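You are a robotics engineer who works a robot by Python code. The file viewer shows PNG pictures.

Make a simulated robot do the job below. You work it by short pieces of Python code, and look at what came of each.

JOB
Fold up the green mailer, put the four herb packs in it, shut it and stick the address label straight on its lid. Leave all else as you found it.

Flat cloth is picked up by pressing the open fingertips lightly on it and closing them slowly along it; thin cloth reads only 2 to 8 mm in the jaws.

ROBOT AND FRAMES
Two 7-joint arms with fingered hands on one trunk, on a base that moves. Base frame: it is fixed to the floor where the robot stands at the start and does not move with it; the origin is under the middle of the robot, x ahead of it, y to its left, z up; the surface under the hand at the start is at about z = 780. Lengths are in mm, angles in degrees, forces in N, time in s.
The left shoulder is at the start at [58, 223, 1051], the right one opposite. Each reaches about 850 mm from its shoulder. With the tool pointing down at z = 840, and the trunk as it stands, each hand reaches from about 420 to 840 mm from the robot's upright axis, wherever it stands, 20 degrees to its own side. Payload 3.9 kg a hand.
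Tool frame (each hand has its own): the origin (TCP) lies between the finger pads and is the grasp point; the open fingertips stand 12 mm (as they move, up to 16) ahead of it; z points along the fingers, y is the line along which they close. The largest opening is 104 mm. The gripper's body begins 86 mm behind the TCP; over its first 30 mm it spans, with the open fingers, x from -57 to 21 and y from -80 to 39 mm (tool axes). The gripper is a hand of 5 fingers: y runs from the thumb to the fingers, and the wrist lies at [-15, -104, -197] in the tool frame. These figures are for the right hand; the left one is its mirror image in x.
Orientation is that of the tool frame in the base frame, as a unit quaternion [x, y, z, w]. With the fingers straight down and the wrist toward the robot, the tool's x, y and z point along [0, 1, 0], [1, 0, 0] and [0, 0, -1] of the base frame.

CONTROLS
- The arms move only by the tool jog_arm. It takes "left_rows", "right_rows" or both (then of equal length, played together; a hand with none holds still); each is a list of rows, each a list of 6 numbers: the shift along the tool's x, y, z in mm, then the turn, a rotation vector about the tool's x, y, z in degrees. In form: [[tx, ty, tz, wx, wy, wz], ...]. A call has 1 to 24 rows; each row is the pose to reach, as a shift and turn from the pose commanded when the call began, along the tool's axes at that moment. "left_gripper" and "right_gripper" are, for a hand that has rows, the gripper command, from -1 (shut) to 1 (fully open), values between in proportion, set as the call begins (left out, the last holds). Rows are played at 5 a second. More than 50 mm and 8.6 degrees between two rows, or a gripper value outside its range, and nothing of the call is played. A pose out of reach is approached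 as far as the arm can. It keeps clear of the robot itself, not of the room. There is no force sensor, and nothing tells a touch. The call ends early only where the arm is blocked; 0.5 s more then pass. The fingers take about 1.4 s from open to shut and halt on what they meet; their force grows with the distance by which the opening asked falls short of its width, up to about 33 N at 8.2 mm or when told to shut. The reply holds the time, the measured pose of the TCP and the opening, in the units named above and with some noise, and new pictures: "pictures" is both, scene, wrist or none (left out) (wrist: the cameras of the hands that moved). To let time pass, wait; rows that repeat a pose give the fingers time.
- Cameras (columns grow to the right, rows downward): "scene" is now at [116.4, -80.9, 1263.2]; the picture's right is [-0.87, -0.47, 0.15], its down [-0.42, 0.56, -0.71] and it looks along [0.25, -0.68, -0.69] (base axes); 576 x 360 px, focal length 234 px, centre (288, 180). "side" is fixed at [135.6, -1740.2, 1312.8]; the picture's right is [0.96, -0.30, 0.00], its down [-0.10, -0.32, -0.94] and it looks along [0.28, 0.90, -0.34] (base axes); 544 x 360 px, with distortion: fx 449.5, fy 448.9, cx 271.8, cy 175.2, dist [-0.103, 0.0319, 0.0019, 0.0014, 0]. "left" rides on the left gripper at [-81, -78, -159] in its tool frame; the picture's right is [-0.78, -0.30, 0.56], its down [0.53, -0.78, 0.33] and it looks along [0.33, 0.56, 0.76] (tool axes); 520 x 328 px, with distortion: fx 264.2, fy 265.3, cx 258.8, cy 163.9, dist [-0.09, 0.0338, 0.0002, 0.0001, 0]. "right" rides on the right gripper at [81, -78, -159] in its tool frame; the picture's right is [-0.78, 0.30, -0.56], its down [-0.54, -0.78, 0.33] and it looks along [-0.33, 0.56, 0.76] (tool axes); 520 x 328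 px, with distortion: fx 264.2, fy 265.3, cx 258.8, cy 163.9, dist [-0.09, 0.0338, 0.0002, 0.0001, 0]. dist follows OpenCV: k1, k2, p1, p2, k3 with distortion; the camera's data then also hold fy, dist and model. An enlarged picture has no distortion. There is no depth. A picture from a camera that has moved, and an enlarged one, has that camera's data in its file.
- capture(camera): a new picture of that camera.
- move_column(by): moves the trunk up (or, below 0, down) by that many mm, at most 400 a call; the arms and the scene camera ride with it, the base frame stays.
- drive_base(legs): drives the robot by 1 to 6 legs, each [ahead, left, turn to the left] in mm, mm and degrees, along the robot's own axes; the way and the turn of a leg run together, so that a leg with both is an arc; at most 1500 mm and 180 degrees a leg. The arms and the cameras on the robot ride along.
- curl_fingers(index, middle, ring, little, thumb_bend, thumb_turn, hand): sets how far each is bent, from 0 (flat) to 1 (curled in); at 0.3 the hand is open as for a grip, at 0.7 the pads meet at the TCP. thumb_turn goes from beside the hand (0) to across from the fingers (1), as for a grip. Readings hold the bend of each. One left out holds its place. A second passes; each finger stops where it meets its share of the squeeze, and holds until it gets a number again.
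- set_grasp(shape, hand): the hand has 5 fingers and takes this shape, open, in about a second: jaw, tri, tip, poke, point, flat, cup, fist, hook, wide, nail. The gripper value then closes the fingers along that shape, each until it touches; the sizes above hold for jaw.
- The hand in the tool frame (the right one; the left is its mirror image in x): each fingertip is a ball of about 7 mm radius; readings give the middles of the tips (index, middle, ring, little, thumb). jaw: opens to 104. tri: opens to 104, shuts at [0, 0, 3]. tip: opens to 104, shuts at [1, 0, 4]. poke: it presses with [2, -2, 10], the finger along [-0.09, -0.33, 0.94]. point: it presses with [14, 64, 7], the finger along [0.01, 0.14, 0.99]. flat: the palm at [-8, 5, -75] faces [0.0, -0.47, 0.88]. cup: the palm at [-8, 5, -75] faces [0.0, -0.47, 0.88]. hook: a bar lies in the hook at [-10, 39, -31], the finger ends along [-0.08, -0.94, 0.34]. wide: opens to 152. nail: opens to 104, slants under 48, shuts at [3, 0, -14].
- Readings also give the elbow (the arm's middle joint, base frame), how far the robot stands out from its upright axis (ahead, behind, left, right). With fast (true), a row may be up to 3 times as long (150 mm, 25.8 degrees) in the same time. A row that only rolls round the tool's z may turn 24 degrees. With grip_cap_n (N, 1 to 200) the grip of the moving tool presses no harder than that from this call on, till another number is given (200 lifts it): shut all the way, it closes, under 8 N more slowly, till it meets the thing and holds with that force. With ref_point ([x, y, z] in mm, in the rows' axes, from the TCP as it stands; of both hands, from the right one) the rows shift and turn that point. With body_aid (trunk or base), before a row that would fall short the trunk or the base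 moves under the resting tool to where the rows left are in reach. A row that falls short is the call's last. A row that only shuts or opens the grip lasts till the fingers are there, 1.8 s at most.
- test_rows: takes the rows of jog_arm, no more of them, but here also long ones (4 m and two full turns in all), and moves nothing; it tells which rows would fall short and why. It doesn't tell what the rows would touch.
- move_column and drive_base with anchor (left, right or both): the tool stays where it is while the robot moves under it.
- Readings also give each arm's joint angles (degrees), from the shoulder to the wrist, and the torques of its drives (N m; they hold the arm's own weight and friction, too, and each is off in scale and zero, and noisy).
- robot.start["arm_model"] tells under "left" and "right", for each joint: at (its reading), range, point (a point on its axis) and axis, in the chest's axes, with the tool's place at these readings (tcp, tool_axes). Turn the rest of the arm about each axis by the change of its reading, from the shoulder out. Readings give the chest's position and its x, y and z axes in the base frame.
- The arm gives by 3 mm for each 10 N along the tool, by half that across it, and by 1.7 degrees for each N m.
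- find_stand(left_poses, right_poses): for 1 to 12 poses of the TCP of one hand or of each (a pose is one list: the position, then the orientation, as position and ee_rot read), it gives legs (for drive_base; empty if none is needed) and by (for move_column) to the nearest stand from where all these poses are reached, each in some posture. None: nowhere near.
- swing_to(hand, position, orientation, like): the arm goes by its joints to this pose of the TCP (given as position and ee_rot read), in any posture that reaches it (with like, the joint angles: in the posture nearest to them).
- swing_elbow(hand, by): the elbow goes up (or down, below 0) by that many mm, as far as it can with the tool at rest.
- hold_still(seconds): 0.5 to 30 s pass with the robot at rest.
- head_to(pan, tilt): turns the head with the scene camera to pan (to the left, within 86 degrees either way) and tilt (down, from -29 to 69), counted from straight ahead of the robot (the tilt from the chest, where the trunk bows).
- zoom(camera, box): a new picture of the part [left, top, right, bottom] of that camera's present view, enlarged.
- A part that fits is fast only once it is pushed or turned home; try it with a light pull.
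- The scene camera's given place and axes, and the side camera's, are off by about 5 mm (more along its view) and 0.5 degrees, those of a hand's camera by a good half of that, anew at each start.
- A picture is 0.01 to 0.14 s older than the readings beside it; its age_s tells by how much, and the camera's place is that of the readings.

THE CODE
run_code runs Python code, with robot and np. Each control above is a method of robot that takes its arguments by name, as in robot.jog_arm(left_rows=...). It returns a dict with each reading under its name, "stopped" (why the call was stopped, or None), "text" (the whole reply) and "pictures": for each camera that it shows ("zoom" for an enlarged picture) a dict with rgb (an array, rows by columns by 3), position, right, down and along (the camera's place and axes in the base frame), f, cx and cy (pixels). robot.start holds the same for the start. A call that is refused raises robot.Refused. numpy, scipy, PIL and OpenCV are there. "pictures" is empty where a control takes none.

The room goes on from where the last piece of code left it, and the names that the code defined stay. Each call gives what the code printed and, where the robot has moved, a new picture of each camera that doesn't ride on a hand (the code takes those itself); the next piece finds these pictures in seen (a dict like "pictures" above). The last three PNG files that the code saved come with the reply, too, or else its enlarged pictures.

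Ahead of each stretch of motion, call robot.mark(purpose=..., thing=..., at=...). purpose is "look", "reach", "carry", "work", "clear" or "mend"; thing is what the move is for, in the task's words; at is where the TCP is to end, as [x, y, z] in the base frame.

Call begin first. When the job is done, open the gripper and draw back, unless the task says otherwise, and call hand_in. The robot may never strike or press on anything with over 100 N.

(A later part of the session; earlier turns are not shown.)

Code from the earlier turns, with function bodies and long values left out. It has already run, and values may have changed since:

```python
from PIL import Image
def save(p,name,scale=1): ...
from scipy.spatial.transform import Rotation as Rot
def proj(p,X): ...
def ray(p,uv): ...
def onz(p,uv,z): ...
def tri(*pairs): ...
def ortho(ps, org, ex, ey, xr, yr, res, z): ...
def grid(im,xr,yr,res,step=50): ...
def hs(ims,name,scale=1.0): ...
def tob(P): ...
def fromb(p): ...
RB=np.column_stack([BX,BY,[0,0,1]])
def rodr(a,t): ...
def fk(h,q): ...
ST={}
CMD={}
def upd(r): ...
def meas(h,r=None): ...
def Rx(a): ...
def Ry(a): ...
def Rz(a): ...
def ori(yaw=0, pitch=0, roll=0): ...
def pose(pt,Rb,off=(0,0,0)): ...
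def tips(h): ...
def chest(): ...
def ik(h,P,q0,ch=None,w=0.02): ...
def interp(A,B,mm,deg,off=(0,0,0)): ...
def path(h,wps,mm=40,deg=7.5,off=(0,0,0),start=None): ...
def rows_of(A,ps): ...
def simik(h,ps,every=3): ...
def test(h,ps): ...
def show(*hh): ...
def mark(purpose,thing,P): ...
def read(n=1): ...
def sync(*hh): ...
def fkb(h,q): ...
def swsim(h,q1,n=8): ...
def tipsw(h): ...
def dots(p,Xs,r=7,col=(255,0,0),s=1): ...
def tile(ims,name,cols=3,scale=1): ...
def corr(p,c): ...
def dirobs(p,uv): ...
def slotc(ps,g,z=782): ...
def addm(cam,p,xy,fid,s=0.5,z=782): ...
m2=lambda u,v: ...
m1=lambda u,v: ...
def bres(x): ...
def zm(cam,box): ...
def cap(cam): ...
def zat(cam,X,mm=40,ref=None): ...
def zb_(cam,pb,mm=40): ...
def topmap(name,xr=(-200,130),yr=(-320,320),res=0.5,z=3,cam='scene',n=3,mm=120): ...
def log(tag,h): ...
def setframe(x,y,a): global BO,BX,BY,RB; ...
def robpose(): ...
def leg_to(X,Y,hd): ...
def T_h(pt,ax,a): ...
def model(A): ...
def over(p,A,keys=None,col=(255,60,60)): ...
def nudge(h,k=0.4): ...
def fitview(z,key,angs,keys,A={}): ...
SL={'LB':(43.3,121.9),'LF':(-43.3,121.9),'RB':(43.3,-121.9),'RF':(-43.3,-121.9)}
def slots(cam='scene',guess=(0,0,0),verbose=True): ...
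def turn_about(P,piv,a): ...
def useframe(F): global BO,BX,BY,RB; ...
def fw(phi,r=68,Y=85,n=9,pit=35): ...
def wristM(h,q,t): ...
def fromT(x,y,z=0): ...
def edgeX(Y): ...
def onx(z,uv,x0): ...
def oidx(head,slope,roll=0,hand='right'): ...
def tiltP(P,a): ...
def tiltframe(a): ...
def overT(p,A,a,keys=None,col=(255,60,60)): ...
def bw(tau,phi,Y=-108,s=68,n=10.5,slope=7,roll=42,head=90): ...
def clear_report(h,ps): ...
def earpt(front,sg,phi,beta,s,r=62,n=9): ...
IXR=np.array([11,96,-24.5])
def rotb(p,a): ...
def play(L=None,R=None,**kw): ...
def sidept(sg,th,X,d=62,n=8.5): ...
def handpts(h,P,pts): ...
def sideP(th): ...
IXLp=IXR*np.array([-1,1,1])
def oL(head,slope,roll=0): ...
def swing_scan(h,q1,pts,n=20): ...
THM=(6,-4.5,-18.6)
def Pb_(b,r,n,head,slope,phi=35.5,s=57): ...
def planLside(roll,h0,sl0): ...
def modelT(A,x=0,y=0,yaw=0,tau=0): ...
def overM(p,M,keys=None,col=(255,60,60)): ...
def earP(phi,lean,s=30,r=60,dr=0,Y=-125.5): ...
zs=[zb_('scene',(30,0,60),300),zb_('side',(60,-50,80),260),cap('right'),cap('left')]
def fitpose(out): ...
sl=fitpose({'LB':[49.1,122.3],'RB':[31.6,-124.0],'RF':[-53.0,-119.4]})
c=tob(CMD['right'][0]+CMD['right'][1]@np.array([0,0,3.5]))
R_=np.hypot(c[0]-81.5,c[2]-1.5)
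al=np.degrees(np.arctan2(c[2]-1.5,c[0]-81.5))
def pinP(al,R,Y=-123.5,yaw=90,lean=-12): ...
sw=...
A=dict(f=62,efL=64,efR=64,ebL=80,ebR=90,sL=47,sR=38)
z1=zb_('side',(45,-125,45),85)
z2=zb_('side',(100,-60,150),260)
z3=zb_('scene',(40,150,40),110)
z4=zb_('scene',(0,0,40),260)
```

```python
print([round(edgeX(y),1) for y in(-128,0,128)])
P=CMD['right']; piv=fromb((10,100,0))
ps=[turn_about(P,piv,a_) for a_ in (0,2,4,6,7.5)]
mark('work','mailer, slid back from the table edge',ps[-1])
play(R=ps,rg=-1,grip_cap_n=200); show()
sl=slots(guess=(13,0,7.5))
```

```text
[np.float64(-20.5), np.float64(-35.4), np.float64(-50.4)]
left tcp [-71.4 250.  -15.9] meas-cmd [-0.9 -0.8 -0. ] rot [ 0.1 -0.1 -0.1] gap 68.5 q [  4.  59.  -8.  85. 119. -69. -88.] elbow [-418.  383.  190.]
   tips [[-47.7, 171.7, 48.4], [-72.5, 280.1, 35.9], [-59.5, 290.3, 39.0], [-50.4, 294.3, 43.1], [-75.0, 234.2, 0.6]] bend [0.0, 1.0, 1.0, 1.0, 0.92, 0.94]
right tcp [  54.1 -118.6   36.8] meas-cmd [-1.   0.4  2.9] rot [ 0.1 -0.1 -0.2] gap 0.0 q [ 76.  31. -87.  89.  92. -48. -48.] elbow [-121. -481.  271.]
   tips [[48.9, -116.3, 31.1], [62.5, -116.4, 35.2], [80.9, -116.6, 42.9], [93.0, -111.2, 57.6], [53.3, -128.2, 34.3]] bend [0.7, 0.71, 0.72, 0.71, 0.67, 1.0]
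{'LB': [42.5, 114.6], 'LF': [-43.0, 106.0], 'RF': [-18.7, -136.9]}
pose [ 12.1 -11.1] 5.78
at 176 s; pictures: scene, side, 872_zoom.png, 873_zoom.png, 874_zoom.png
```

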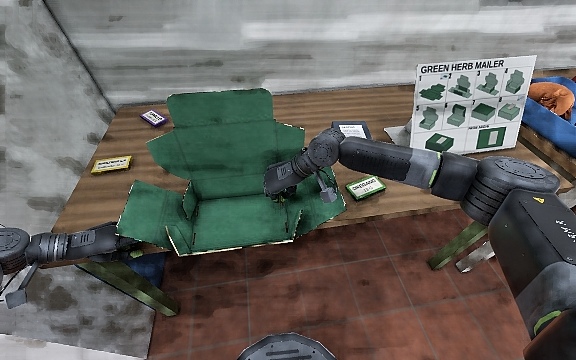

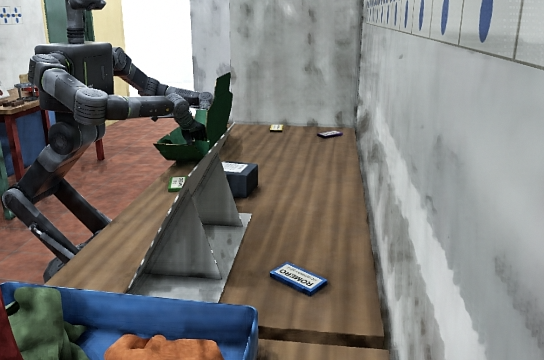

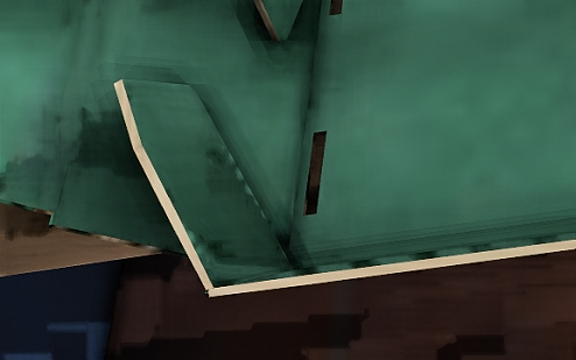

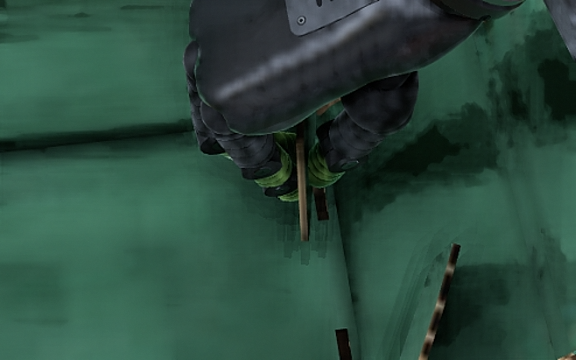

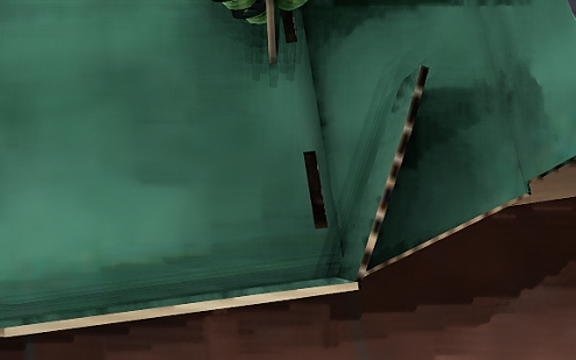

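```python
setframe(*sl); print([round(edgeX(y),1) for y in(-128,0,128)])
c=tob(CMD['right'][0]+CMD['right'][1]@np.array([0,0,3.5])); print('cmd pinch',c.round(1)); show()
def pinQ(x,y,z,lean=-12,yaw=90): return pose((x,y,z),ori(yaw,0,lean),(0,0,3.5))
psR=[pinQ(c[0]-1,c[1]-3.5,c[2]-2,yaw=91),pinQ(c[0]-2.5,c[1]-7,c[2]-5),pinQ(c[0]-4,c[1]-8,c[2]-8.5),pinQ(c[0]-4.5,c[1]-8,c[2]-12)]
t0=tips('left')[0]
psL=path('left',[pose((-85,205,42),oL(-68,16,0),IXLp),pose((-135,190,48),oL(-58,18,0),IXLp),pose((-152,110,56),oL(-42,20,0),IXLp),pose((-135,35,56),oL(-28,20,0),IXLp)],mm=40,off=IXLp)
test('left',psL); print(t0)
for P in psL[::2]: print(handpts('left',P,[IXR,THM,(-50,21,-30),(81,-78,-159),(-15,-104,-197)]).tolist())
```

```text
[np.float64(-43.9), np.float64(-45.9), np.float64(-47.9)]
cmd pinch [  32.7 -111.7   30.5]
left tcp [-56.7 268.1 -15.9] meas-cmd [-1.  -0.7 -0. ] rot [ 0.  -0.1 -0.1] gap 68.5 q [  4.  59.  -8.  85. 119. -69. -88.] elbow [-388.  436.  190.]
   tips [[-41.0, 187.9, 48.4], [-54.8, 298.2, 35.9], [-40.8, 307.0, 39.0], [-31.4, 310.1, 43.1], [-61.9, 252.8, 0.6]] bend [0.0, 1.0, 1.0, 1.0, 0.92, 0.94]
right tcp [  31.  -111.2   36.8] meas-cmd [-1.   0.5  2.9] rot [ 0.1 -0.1 -0.2] gap 0.0 q [ 76.  31. -87.  89.  92. -48. -48.] elbow [-179. -454.  271.]
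   tips [[26.0, -108.4, 31.1], [39.5, -109.9, 35.2], [57.9, -112.0, 42.9], [70.5, -107.8, 57.6], [29.3, -120.7, 34.3]] bend [0.7, 0.71, 0.72, 0.71, 0.67, 1.0]
left left hand would fall short: row 9 (row 9: joint 4 at its end (1 is at the shoulder); short by 43.0 mm and 7.0 degrees; the last pose is in reach with the trunk moved by 50.0 mm; with body_aid the robot looks for a place from which the rows are in reach)
left fingertips at the last pose, as now bent (base frame): [[262.0, 124.0, 842.0], [211.0, 224.0, 837.0], [220.0, 236.0, 841.0], [229.0, 243.0, 845.0], [218.0, 182.0, 800.0]]
[-41.00487224 187.88766794  48.35016318]
[[-65.0, 197.0, 42.0], [-90.0, 285.0, -1.0], [-30.0, 285.0, 19.0], [-200.0, 374.0, 102.0], [-122.0, 442.0, 127.0]]
[[-110.0, 198.0, 45.0], [-147.0, 281.0, 3.0], [-88.0, 289.0, 23.0], [-268.0, 353.0, 108.0], [-200.0, 431.0, 134.0]]
[[-141.0, 163.0, 51.0], [-193.0, 240.0, 12.0], [-136.0, 258.0, 31.0], [-323.0, 287.0, 120.0], [-269.0, 375.0, 147.0]]
[[-152.0, 110.0, 56.0], [-218.0, 176.0, 19.0], [-165.0, 204.0, 38.0], [-353.0, 197.0, 130.0], [-316.0, 292.0, 158.0]]
[[-135.0, 35.0, 56.0], [-215.0, 83.0, 19.0], [-171.0, 123.0, 38.0], [-351.0, 70.0, 130.0], [-338.0, 172.0, 158.0]]
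at 176 s; pictures: scene, side
```

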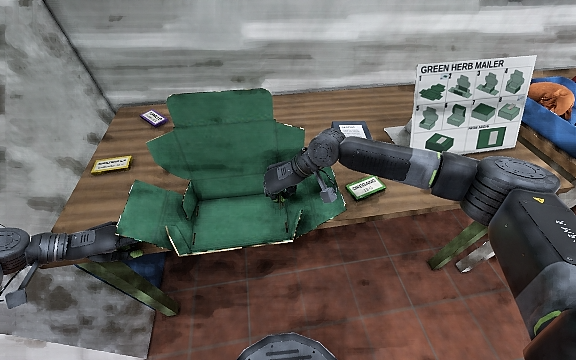

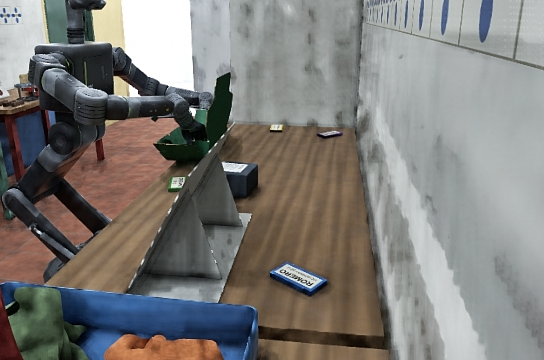

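```python
def earF(phi,lean,s=48,r=55,dr=0,Y=125.5):
    a=np.radians(phi); k=1+dr/np.hypot(s,r)
    return pose((-81.5-k*(s*np.cos(a)-r*np.sin(a)),Y,1.5+k*(s*np.sin(a)+r*np.cos(a))),ori(-90,0,-lean),(0,0,3.5))
P=earF(66,-18); print((RB.T@P[1]).round(2),tob(P[0]).round())
psL=path('left',[pose((-58,232,56),oL(-74,19,0),IXLp),pose((-85,285,88),oL(-76,26,0),IXLp),pose((-112,280,150),oL(-80,33,0),IXLp)],mm=42,off=IXLp)
for P in psL[::2]+[psL[-1]]: print(handpts('left',P,[IXR,THM,(-50,21,-30),(81,-78,-159),(-15,-104,-197)]).tolist())
simik('left',psL,2); test('left',psL)
print('partition',tob(fromT(-357,515)).round(),tob(fromT(200,515)).round())
```

```text
[[ 0.95  0.    0.31]
 [ 0.   -1.    0.  ]
 [ 0.31  0.   -0.95]] [-52. 126.  71.]
[[-51.0, 211.0, 49.0], [-72.0, 300.0, 9.0], [-12.0, 297.0, 28.0], [-176.0, 393.0, 114.0], [-95.0, 456.0, 141.0]]
[[-72.0, 258.0, 72.0], [-91.0, 352.0, 39.0], [-32.0, 346.0, 57.0], [-192.0, 437.0, 155.0], [-108.0, 496.0, 185.0]]
[[-99.0, 282.0, 119.0], [-114.0, 380.0, 98.0], [-54.0, 369.0, 113.0], [-207.0, 456.0, 226.0], [-120.0, 506.0, 260.0]]
[[-112.0, 280.0, 150.0], [-124.0, 379.0, 135.0], [-65.0, 365.0, 149.0], [-213.0, 450.0, 269.0], [-124.0, 496.0, 304.0]]
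0 [  3.  62.  -7.  85. 121. -70. -89.] 0.0 elbow [-392.  447.  200.] wrist [-95. 456. 141.]
2 [ -5.  70.   1.  85. 124. -74. -90.] 0.0 elbow [-405.  467.  241.] wrist [-108.  496.  185.]
4 [-18.  74.  21.  91. 120. -82. -84.] 0.0 elbow [-421.  478.  273.] wrist [-120.  507.  260.]
5 [-21.  74.  30.  96. 117. -88. -78.] 0.0 elbow [-425.  479.  277.] wrist [-124.  496.  305.]
left every row is in reach
left fingertips at the last pose, as now bent (base frame): [[389.0, 329.0, 935.0], [435.0, 429.0, 955.0], [451.0, 428.0, 959.0], [461.0, 425.0, 964.0], [409.0, 407.0, 910.0]]
partition [-196.  524.    0.] [361. 529.   0.]
at 176 s; pictures: scene, side
```

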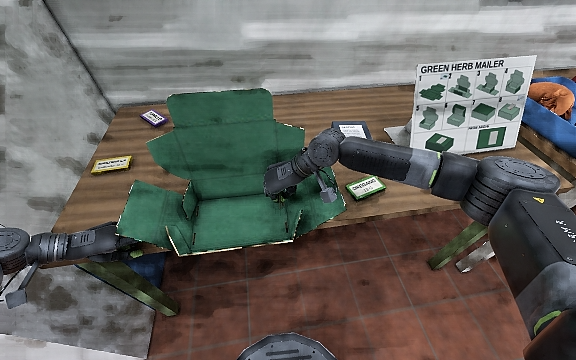

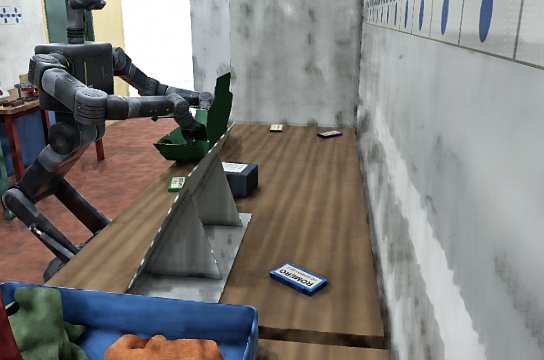

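```python
ps1=path('left',[pose((-80,187,40),oL(-72,18,0),IXLp),pose((-104,186,62),oL(-74,24,0),IXLp),pose((-108,180,118),oL(-77,33,0),IXLp),pose((-104,160,168),oL(-80,38,0),IXLp)],mm=42,off=IXLp)
Ph=pose((-66,127,140),ori(-90,0,15),(0,0,3.5))
ps2=path('left',[pose((-85,195,152),ori(-86,0,7)),Ph],mm=30,start=ps1[-1])
for P in ps1+ps2[::2]: print(handpts('left',P,[IXR,THM,(-50,21,-30),(81,-78,-159),(-15,-104,-197)]).tolist())
simik('left',ps1+ps2,2); rr=test('left',ps1+ps2)
```

```text
[[-80.0, 187.0, 40.0], [-104.0, 276.0, 0.0], [-44.0, 275.0, 20.0], [-211.0, 365.0, 107.0], [-132.0, 430.0, 134.0]]
[[-104.0, 186.0, 62.0], [-126.0, 280.0, 32.0], [-66.0, 274.0, 49.0], [-227.0, 360.0, 150.0], [-144.0, 420.0, 181.0]]
[[-106.0, 183.0, 90.0], [-126.0, 279.0, 68.0], [-66.0, 271.0, 83.0], [-222.0, 353.0, 194.0], [-137.0, 408.0, 227.0]]
[[-108.0, 180.0, 118.0], [-126.0, 278.0, 103.0], [-65.0, 267.0, 117.0], [-218.0, 345.0, 237.0], [-131.0, 395.0, 272.0]]
[[-106.0, 170.0, 143.0], [-121.0, 269.0, 133.0], [-61.0, 256.0, 145.0], [-210.0, 332.0, 270.0], [-122.0, 378.0, 307.0]]
[[-104.0, 160.0, 168.0], [-117.0, 260.0, 162.0], [-57.0, 244.0, 174.0], [-203.0, 319.0, 302.0], [-113.0, 361.0, 340.0]]
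[[-100.0, 139.0, 171.0], [-109.0, 240.0, 165.0], [-50.0, 222.0, 178.0], [-199.0, 301.0, 302.0], [-109.0, 340.0, 344.0]]
[[-92.0, 98.0, 175.0], [-94.0, 199.0, 170.0], [-38.0, 177.0, 188.0], [-190.0, 266.0, 300.0], [-101.0, 298.0, 349.0]]
[[-87.0, 53.0, 168.0], [-83.0, 154.0, 163.0], [-30.0, 130.0, 186.0], [-188.0, 225.0, 284.0], [-103.0, 253.0, 342.0]]
0 [-10.  62.  -0.  95. 120. -62. -86.] 0.0 elbow [-426.  451.  204.] wrist [-132.  430.  134.]
2 [-22.  73.  15. 108. 115. -63. -72.] 0.0 elbow [-430.  477.  267.] wrist [-137.  408.  227.]
4 [-21.  82.  21. 114. 115. -67. -61.] 0.0 elbow [-405.  486.  316.] wrist [-122.  379.  307.]
6 [-24.  95.  22. 117. 122. -59. -61.] 0.0 elbow [-373.  485.  382.] wrist [-109.  341.  344.]
8 [-31. 105.  26. 120. 125. -48. -63.] 0.0 elbow [-339.  471.  424.] wrist [-101.  299.  350.]
10 [-37. 113.  29. 123. 123. -35. -61.] 0.0 elbow [-304.  453.  450.] wrist [-103.  254.  342.]
11 [-40. 118.  30. 124. 121. -29. -59.] 0.0 elbow [-285.  439.  463.] wrist [-103.  231.  338.]
left every row is in reach
left fingertips at the last pose, as now bent (base frame): [[302.0, 93.0, 950.0], [357.0, 185.0, 983.0], [370.0, 182.0, 991.0], [378.0, 177.0, 998.0], [340.0, 165.0, 932.0]]
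at 176 s; pictures: scene, side
```

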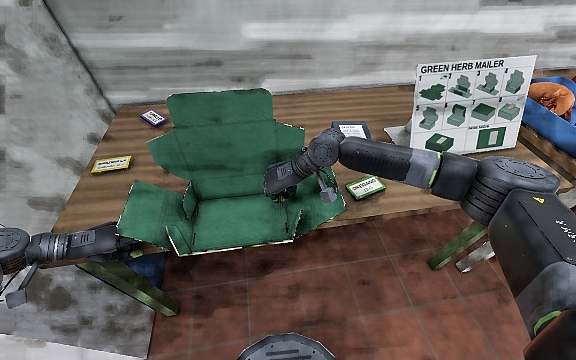

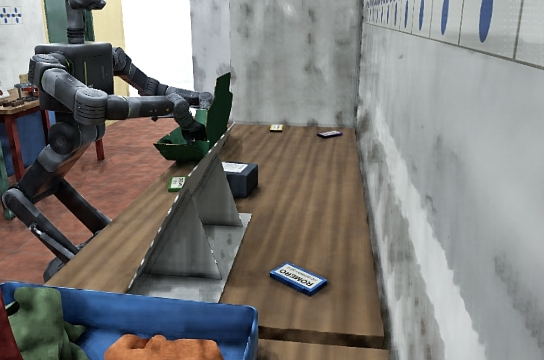

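```python
def scan2(h,q0,q1,pts,n=12):
    out=[]
    for t in np.linspace(0,1,n+1):
        p,R,j=fkb(h,q0+(q1-q0)*t); out.append([p+R@(np.array(x)*([1,1,1] if h=='right' else [-1,1,1])) for x in pts]+[j[3],j[5]])
    return np.array(out)
qq=np.array(ST['left_joint angles'])
for P in ps1[:4]: qq,e,_=ik('left',P,qq)
print(qq.round())
for tgt,o in [((-60,130,160),ori(-88,0,12)),((-50,170,175),ori(-85,0,8))]:
    P=pose(tgt,o); q1,e,pts=ik('left',P,[85,60,-85,115,110,-40,-50]); print(q1.round(),e,pts[3].round())
    S=scan2('left',qq,q1,[(0,0,0),IXR,(-50,21,-30)],8)
    for s_ in S: print(s_.round().astype(int).tolist())
```

```text
[-23.  77.  20. 112. 114. -67. -65.]
[ 90.  72. -86. 122. 104. -55. -44.] 0.002487534033330771 [-290.  461.  351.]
[[-118, 274, 85], [-108, 180, 118], [-65, 267, 117], [-421, 482, 288], [-131, 395, 273]]
[[-106, 246, 90], [-99, 153, 125], [-54, 239, 123], [-404, 479, 279], [-120, 373, 274]]
[[-96, 219, 97], [-91, 126, 134], [-44, 211, 131], [-385, 476, 275], [-110, 349, 279]]
[[-86, 193, 106], [-85, 101, 144], [-36, 184, 142], [-365, 473, 275], [-101, 324, 287]]
[[-79, 171, 117], [-82, 78, 154], [-30, 160, 154], [-344, 470, 281], [-94, 301, 298]]
[[-73, 152, 128], [-79, 59, 162], [-25, 139, 166], [-325, 467, 292], [-89, 279, 312]]
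[[-68, 139, 139], [-78, 45, 170], [-22, 124, 177], [-309, 465, 308], [-87, 260, 326]]
[[-64, 131, 150], [-76, 36, 176], [-19, 114, 189], [-297, 462, 328], [-87, 244, 341]]
[[-60, 130, 160], [-72, 34, 182], [-17, 111, 200], [-290, 461, 351], [-90, 233, 356]]
[ 91.  75. -84. 115. 112. -61. -49.] 0.002302246627552701 [-304.  467.  355.]
[[-118, 274, 85], [-108, 180, 118], [-65, 267, 117], [-421, 482, 288], [-131, 395, 273]]
[[-106, 250, 92], [-98, 157, 128], [-54, 243, 125], [-403, 480, 281], [-118, 377, 276]]
[[-95, 227, 101], [-90, 135, 138], [-43, 220, 135], [-385, 477, 279], [-106, 357, 283]]
[[-84, 207, 112], [-83, 115, 149], [-34, 198, 146], [-365, 475, 281], [-95, 338, 293]]
[[-76, 191, 124], [-77, 98, 160], [-26, 180, 159], [-347, 472, 288], [-86, 320, 306]]
[[-68, 178, 136], [-72, 85, 171], [-19, 166, 172], [-331, 470, 300], [-79, 304, 321]]
[[-61, 170, 149], [-67, 76, 180], [-13, 156, 185], [-318, 469, 316], [-74, 290, 338]]
[[-55, 168, 162], [-62, 72, 189], [-8, 152, 198], [-308, 467, 334], [-72, 280, 355]]
[[-50, 170, 175], [-56, 73, 198], [-3, 153, 212], [-304, 467, 355], [-72, 273, 372]]
at 176 s; pictures: none, as the robot has not moved
```

```python
ps1=path('left',[pose((-80,187,40),oL(-72,18,0),IXLp),pose((-104,186,64),oL(-74,24,0),IXLp),pose((-108,182,150),oL(-77,32,0),IXLp)],mm=44,off=IXLp)
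mark('work','back wall of the mailer',psR[-1])
play(R=psR)
Ph=pose((-60,130,150),ori(-88,0,12))
mark('reach','left front ear of the mailer',earF(66,-18))
play(L=ps1); show()
q1,e,pts=ik('left',Ph,[85,60,-85,115,110,-40,-50])
S=scan2('left',np.array(ST['left_joint angles']),q1,[(0,0,0),IXR,(-50,21,-30),(-45,-8,-55)],8)
for s_ in S: print(s_.round().astype(int).tolist())
sl=slots()
A=dict(f=64,efL=64,efR=64,b=92,ebL=87,ebR=90,sL=45,sR=38)
z1=zb_('side',(25,-125,45),95); z4=zb_('scene',(0,0,40),260); z3=zb_('scene',(-30,150,40),120); z2=zb_('scene',(-20,-140,40),110)
tile([dots({**z1,'rgb':over(z1,A,['ebR','efR','sR','iR'])},tipsw('right')),over(z2,A),over(z3,A),over(z4,A)],'w.png',2,1.3)
```

```text
left tcp [-121.3  274.   115.5] meas-cmd [-3.1 -1.  -0.1] rot [-0.2 -0.3 -0.1] gap 63.7 q [-30.  78.  31. 113. 118. -69. -65.] elbow [-427.  479.  303.]
   tips [[-112.3, 180.8, 149.4], [-114.6, 289.2, 173.0], [-99.9, 296.3, 177.3], [-90.1, 297.8, 181.4], [-126.4, 255.1, 127.7]] bend [0.0, 1.0, 1.0, 1.0, 0.92, 0.94]
right tcp [  27.  -118.1   27.8] meas-cmd [-0.5  1.6  5.9] rot [ 0.5 -0.5  0.1] gap 0.0 q [ 74.  32. -87.  90.  90. -46. -46.] elbow [-185. -463.  268.]
   tips [[22.1, -115.2, 22.1], [38.0, -116.7, 26.4], [54.2, -116.6, 33.8], [66.3, -115.8, 48.9], [25.8, -126.8, 25.4]] bend [0.7, 0.71, 0.72, 0.71, 0.68, 1.0]
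[[-121, 277, 116], [-111, 184, 151], [-68, 271, 148], [-80, 301, 170], [-426, 485, 299], [-135, 403, 300]]
[[-110, 251, 114], [-102, 159, 152], [-58, 246, 147], [-70, 276, 168], [-412, 483, 288], [-126, 382, 295]]
[[-100, 225, 115], [-94, 133, 154], [-48, 218, 149], [-60, 249, 169], [-393, 479, 280], [-116, 359, 293]]
[[-90, 198, 119], [-88, 107, 158], [-40, 191, 154], [-51, 222, 173], [-373, 476, 278], [-106, 333, 296]]
[[-82, 174, 124], [-84, 82, 163], [-33, 165, 160], [-44, 196, 180], [-351, 473, 281], [-98, 308, 302]]
[[-76, 154, 130], [-81, 61, 167], [-28, 142, 168], [-38, 173, 188], [-331, 469, 290], [-92, 284, 311]]
[[-70, 139, 137], [-79, 45, 170], [-24, 124, 175], [-34, 155, 196], [-313, 466, 305], [-89, 262, 322]]
[[-65, 131, 143], [-76, 36, 171], [-20, 114, 183], [-31, 144, 205], [-299, 463, 325], [-88, 245, 334]]
[[-60, 130, 150], [-72, 33, 172], [-17, 110, 190], [-28, 139, 213], [-290, 461, 349], [-90, 233, 346]]
{'LB': [47.2, 120.0], 'LF': [-39.2, 120.7], 'RF': [-41.8, -123.0]}
pose [ 2.7 -1.5] -0.57
at 179 s; pictures: scene, side, w.png
```

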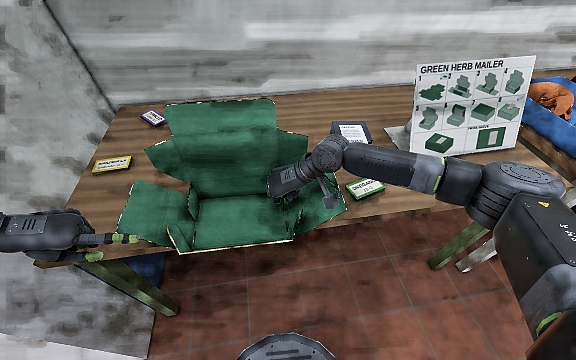

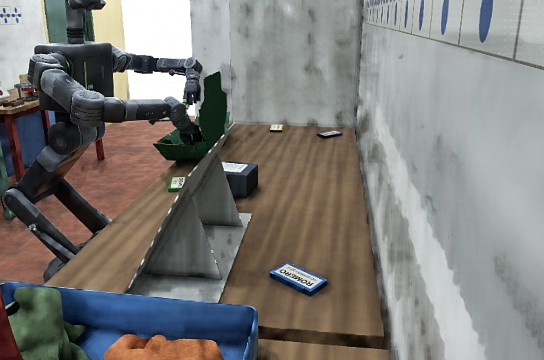

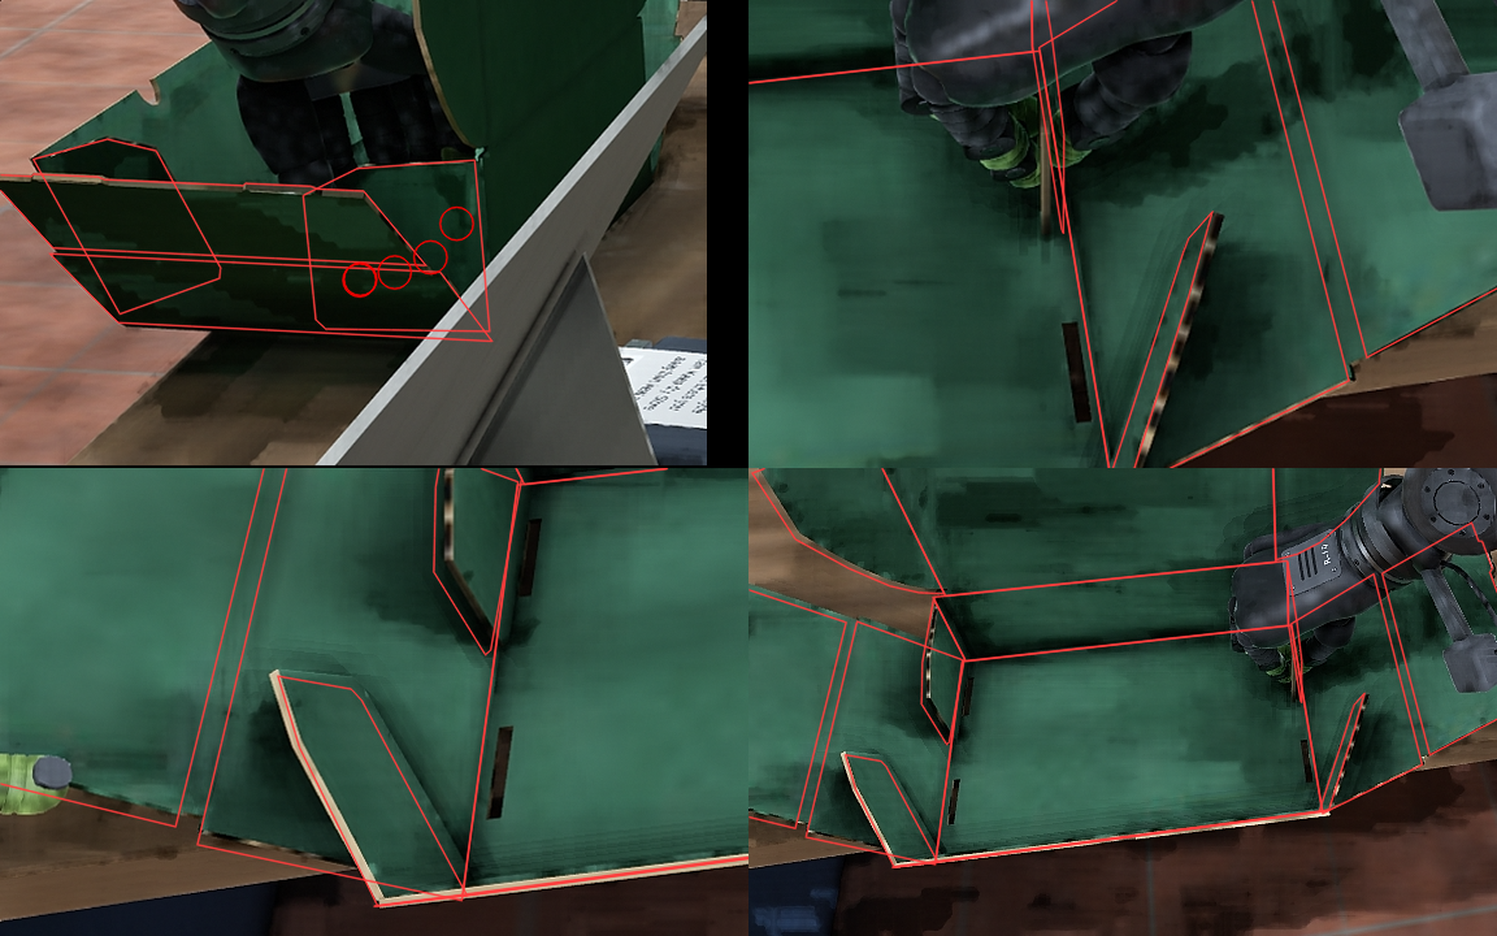

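```python
setframe(*sl)
Ph=pose((-66,130,150),ori(-88,0,14))
q1,e,pts=ik('left',Ph,[85,60,-85,115,110,-40,-50])
r=upd(robot.swing_to(hand='left',position=Ph[0].tolist(),orientation=Rot.from_matrix(Ph[1]).as_quat().tolist(),like=q1.tolist())); print(r['stopped']); CMD['left']=Ph
PF0=earF(63,-19); 
Pm=(PF0[0]-PF0[1][:,2]*48,PF0[1])
ps=path('left',[Pm],mm=8); print(len(ps))
play(L=ps,lg=0.62); show()
A=dict(f=63,efL=64,efR=64,b=91,ebL=88,ebR=93,sL=45,sR=38)
z3=zb_('scene',(-40,140,70),130); l=cap('left')
tile([dots({**z3,'rgb':over(z3,A,['efL','ebL','sL','f'])},tipsw('left')),over(l,A,['efL','ebL','sL','f'])],'w.png',2,1.3)
```

```text
None
5
left tcp [-71.3 126.4 117.6] meas-cmd [-0.2  0.9 -0.3] rot [-0.3  0.2 -0.1] gap 84.7 q [ 79.  75. -84. 126.  94. -46. -48.] elbow [-313.  463.  337.]
   tips [[-75.7, 77.1, 112.2], [-60.0, 77.8, 117.6], [-44.4, 76.3, 127.1], [-35.0, 76.9, 145.3], [-70.1, 176.1, 115.2]] bend [0.38, 0.38, 0.38, 0.38, 0.37, 0.98]
right tcp [  25.5 -116.3   27.4] meas-cmd [-0.5  1.6  5.5] rot [ 0.5 -0.4  0.2] gap 0.0 q [ 75.  32. -87.  90.  90. -46. -46.] elbow [-186. -461.  265.]
   tips [[20.6, -113.4, 21.7], [39.7, -113.8, 26.4], [52.4, -114.8, 34.5], [64.9, -113.6, 48.5], [26.4, -125.4, 25.2]] bend [0.7, 0.71, 0.72, 0.71, 0.67, 1.0]
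at 185 s; pictures: scene, side, w.png
```

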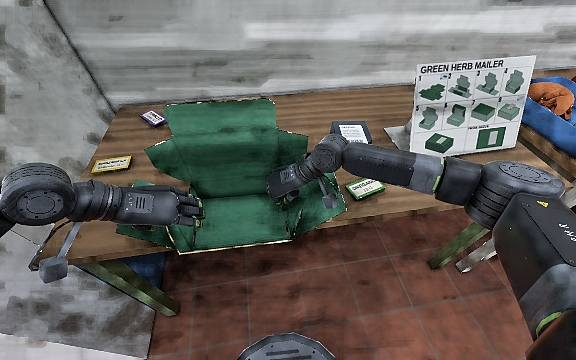

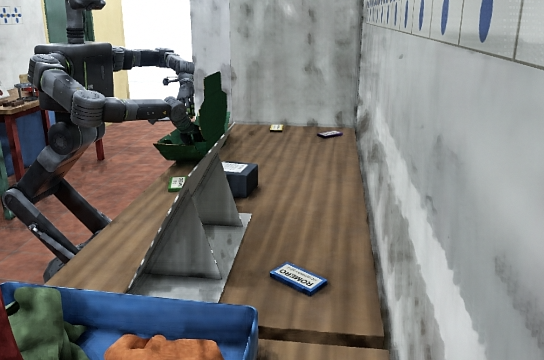

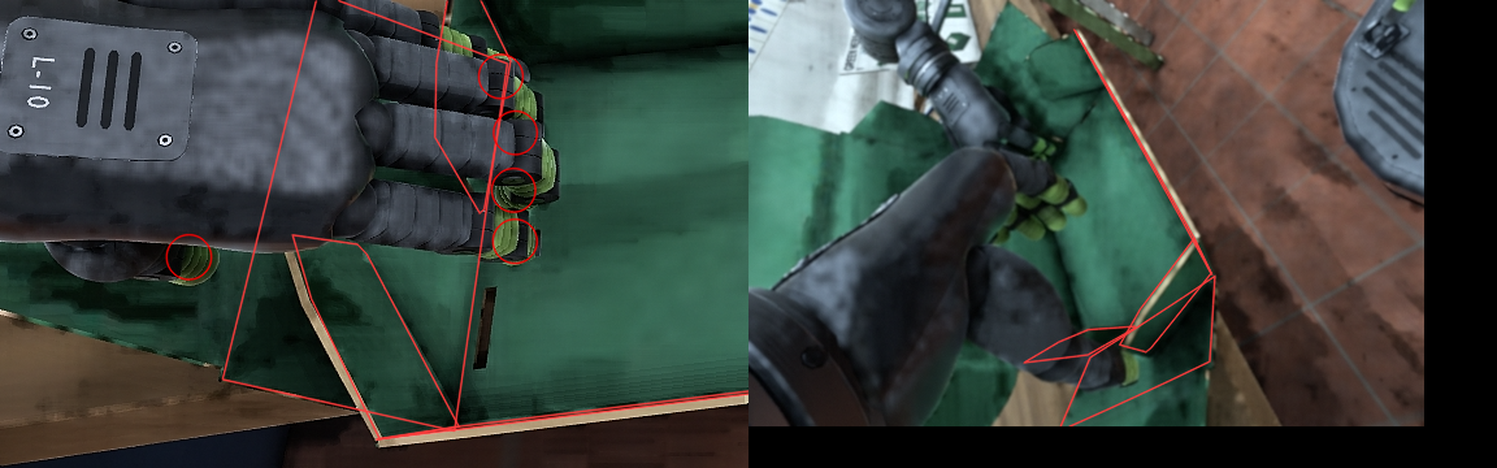

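```python
play(L=path('left',[PF0],mm=24))
play(L=[PF0],lg=-1,grip_cap_n=15); show('left')
sw=[earF(p,-19+(p-63),Y=123) for p in (69,75,81,86,90)]
mark('work','front wall of the mailer',sw[-1])
play(L=sw); show()
A=dict(f=90,efL=90,efR=85,b=91,ebL=88,ebR=93,sL=45,sR=38)
z1=zb_('side',(-20,-125,55),110); z4=zb_('scene',(0,0,40),260); z2=zb_('scene',(-20,-140,40),110); r=cap('right')
tile([over(z1,A,['f','ebR','efR','sR','iR']),over(z2,A),over(r,A),over(z4,A)],'w.png',2,1.3)
```

```text
left tcp [-55.6 126.7  72.1] meas-cmd [-0.2  1.2 -0.4] rot [ 0.2 -0.1 -0.1] gap 3.9 q [ 74.  72. -87. 121.  90. -41. -51.] elbow [-302.  453.  320.]
   tips [[-59.1, 122.7, 66.7], [-44.4, 122.7, 73.5], [-30.1, 125.7, 79.7], [-20.1, 85.4, 96.9], [-54.3, 135.2, 71.6]] bend [0.71, 0.71, 0.71, 0.46, 0.66, 1.0]
left tcp [-25.3 121.3  54.6] meas-cmd [ 0.7 -1.7  1.6] rot [-0.4  0.3 -0.2] gap 2.2 q [ 77.  55. -87.  92. 117. -64. -59.] elbow [-224.  407.  303.]
   tips [[-29.7, 118.1, 52.3], [-14.4, 118.5, 50.6], [1.2, 121.1, 50.5], [17.6, 86.8, 60.6], [-25.2, 131.6, 53.5]] bend [0.71, 0.71, 0.72, 0.5, 0.67, 1.0]
right tcp [  24.8 -116.3   28. ] meas-cmd [-1.1  1.6  6.1] rot [ 0.4 -0.4  0.1] gap 0.0 q [ 75.  32. -87.  90.  90. -46. -46.] elbow [-185. -461.  265.]
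   tips [[20.0, -114.3, 23.2], [37.2, -115.5, 26.6], [51.1, -114.8, 35.3], [64.2, -113.5, 49.1], [24.9, -125.1, 26.0]] bend [0.7, 0.71, 0.72, 0.71, 0.67, 1.0]
at 191 s; pictures: scene, side, w.png
```

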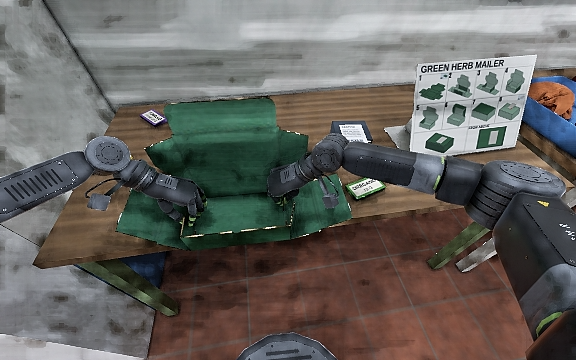

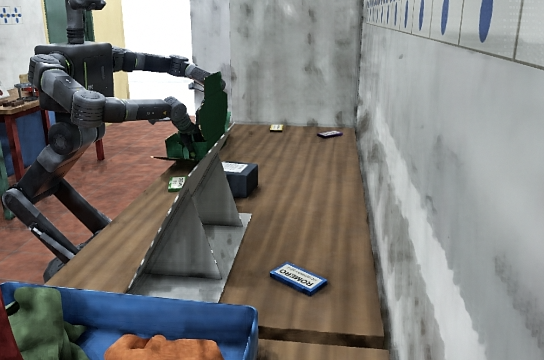

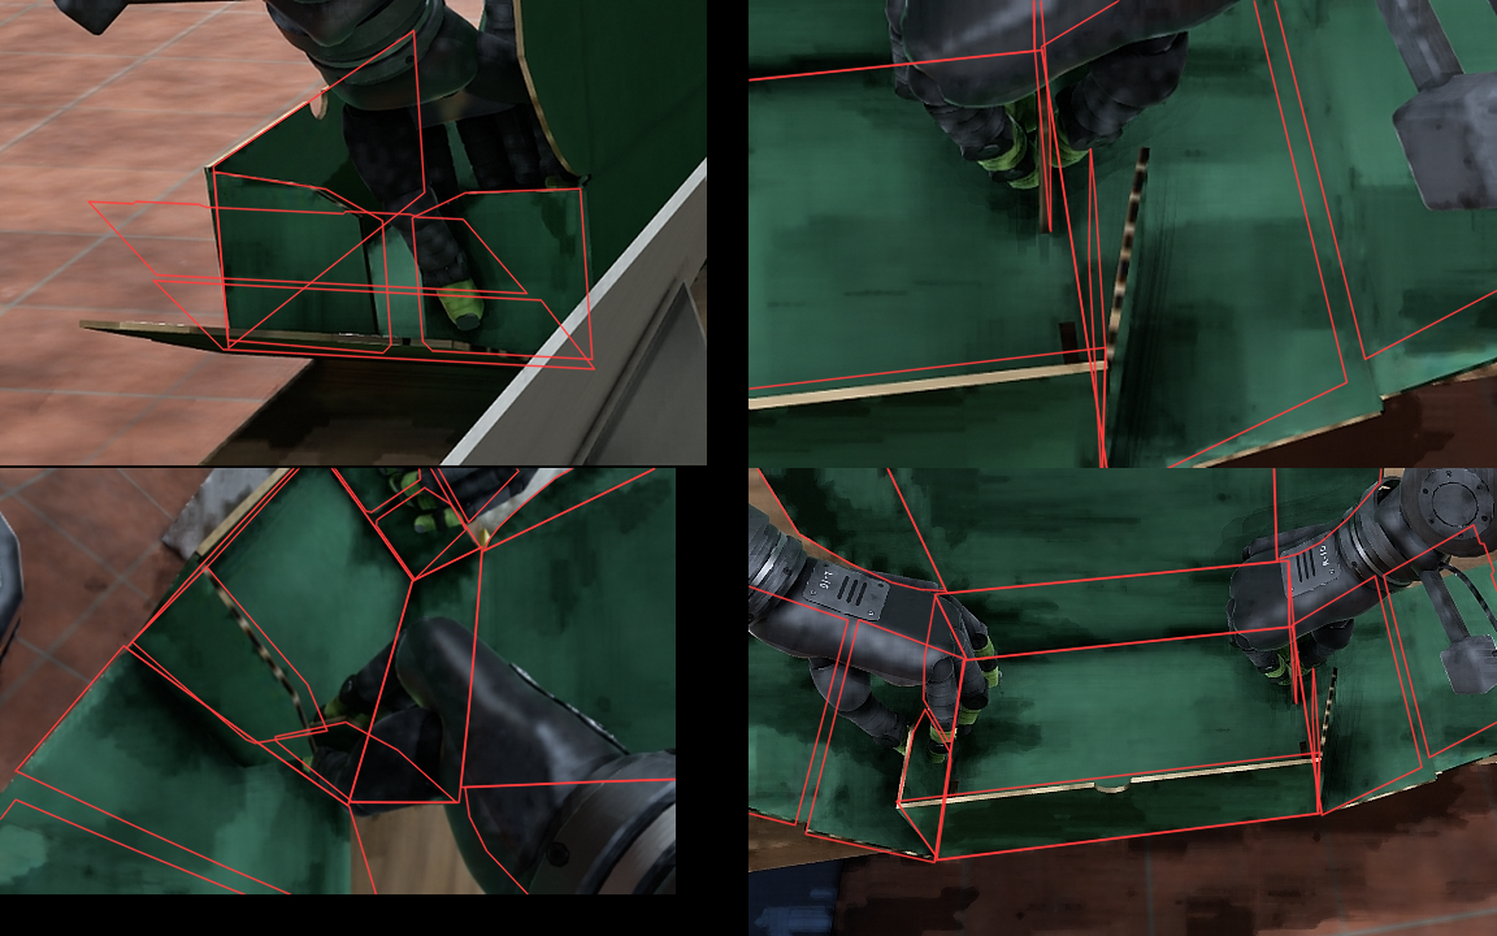

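```python
c=tob(CMD['right'][0]+CMD['right'][1]@np.array([0,0,3.5])); print(c.round(1))
ps=[pinQ(c[0],c[1]-2,c[2]+4.5),pinQ(c[0]+0.5,c[1]-8,c[2]+6,-12,87),pinQ(c[0]+1,c[1]-15,c[2]+6.5,-13,83),pinQ(c[0]+1,c[1]-16,c[2]+6.5,-19,82),pinQ(c[0]+1,c[1]-16,c[2]+6.5,-25,82)]
test('right',ps)
mark('work','right ears of the mailer',ps[-1])
play(R=ps,rg=-1,grip_cap_n=12); show()
A=dict(f=88,efL=90,efR=74,b=91,ebL=88,ebR=80,sL=45,sR=18)
z1=zb_('side',(-10,-135,55),85); z2=zb_('scene',(-10,-140,55),75); r=cap('right'); zr=zb_('right',(-10,-140,60),55)
tile([z1,z2,over(r,A),zr],'w.png',2,1.3)
```

```text
[  26.7 -117.9   18.5]
right every row is in reach
right fingertips at the last pose, as now bent (base frame): [[327.0, -97.0, 803.0], [339.0, -107.0, 810.0], [350.0, -114.0, 822.0], [357.0, -118.0, 838.0], [324.0, -109.0, 807.0]]
left tcp [-23.6 122.3  53.9] meas-cmd [ 2.4 -0.7  0.9] rot [-0.3  0.1  0.1] gap 2.2 q [ 78.  55. -87.  92. 117. -64. -59.] elbow [-223.  402.  305.]
   tips [[-31.1, 118.0, 50.8], [-12.1, 120.3, 50.6], [4.4, 123.7, 50.7], [20.3, 90.4, 59.7], [-24.9, 132.0, 52.2]] bend [0.7, 0.72, 0.72, 0.52, 0.67, 1.0]
right tcp [  23.4 -131.3   29. ] meas-cmd [-2.8  2.4  0.8] rot [0.1 0.4 0.6] gap 0.0 q [ 74.  38. -91. 104.  60. -39. -20.] elbow [-203. -488.  267.]
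   tips [[21.6, -131.6, 24.9], [35.5, -131.2, 29.4], [50.4, -130.2, 40.5], [59.1, -131.8, 56.9], [24.4, -144.7, 27.4]] bend [0.71, 0.71, 0.7, 0.71, 0.67, 1.0]
at 192 s; pictures: scene, side, w.png
```

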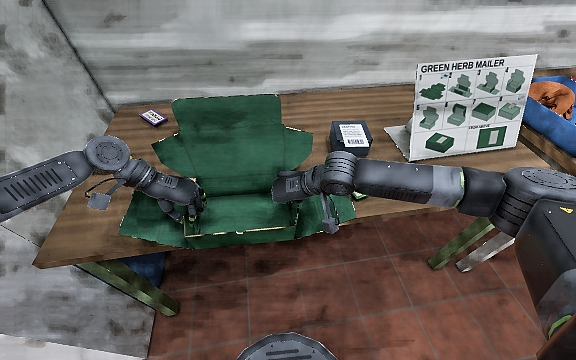

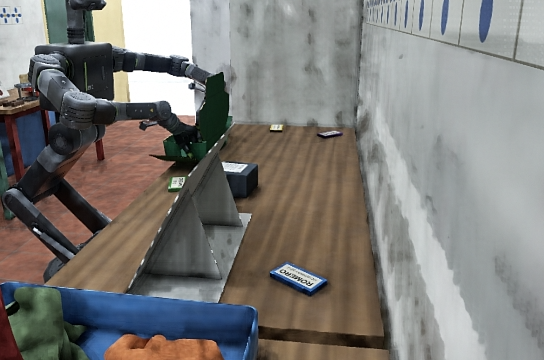

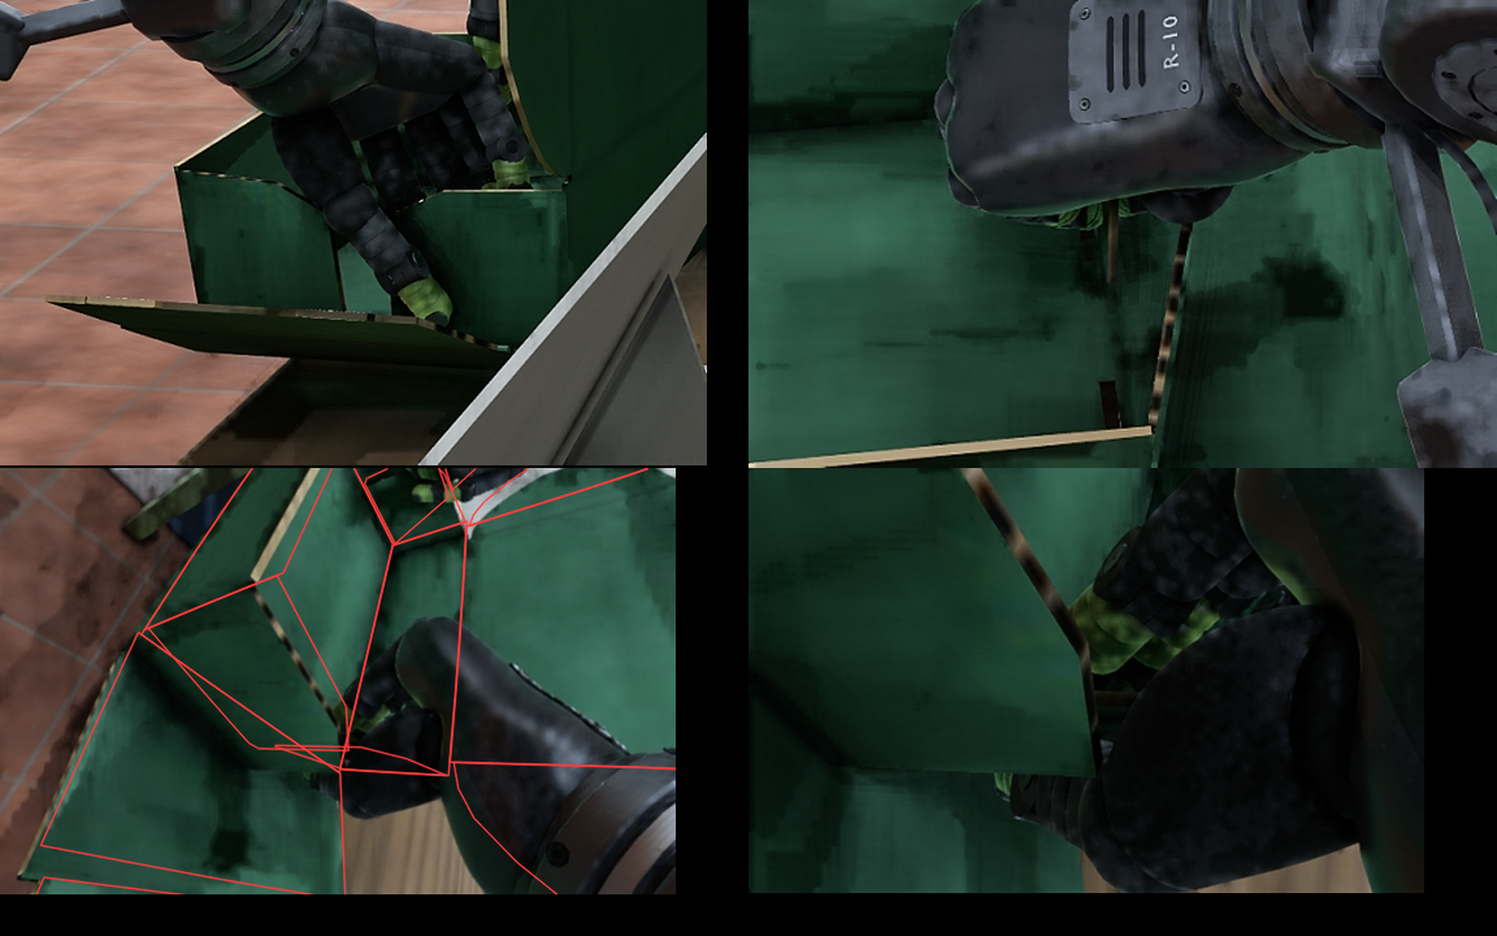

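```python
sc=zb_('scene',(0,0,40),260)
zs=[zb_('scene',(-81.5,-127,40),80),zb_('scene',(-81.5,127,40),80),zb_('scene',(60,-60,10),80),zb_('scene',(60,127,40),80)]
A=dict(f=85,efL=90,efR=74,b=90,ebL=88,ebR=88,sL=45,sR=20)
tile([over(p,A) for p in zs],'w.png',2,1.3)
sl=slots()
Image.fromarray(np.clip(z1['rgb'].astype(float)*1.8,0,255).astype(np.uint8)).resize((1088,720),Image.LANCZOS).save('a.png')
Image.fromarray(np.clip(zr['rgb'].astype(float)*2.2,0,255).astype(np.uint8)).resize((1040,656),Image.LANCZOS).save('b.png')
```

```text
{}
at 192 s; pictures: w.png, a.png, b.png
```

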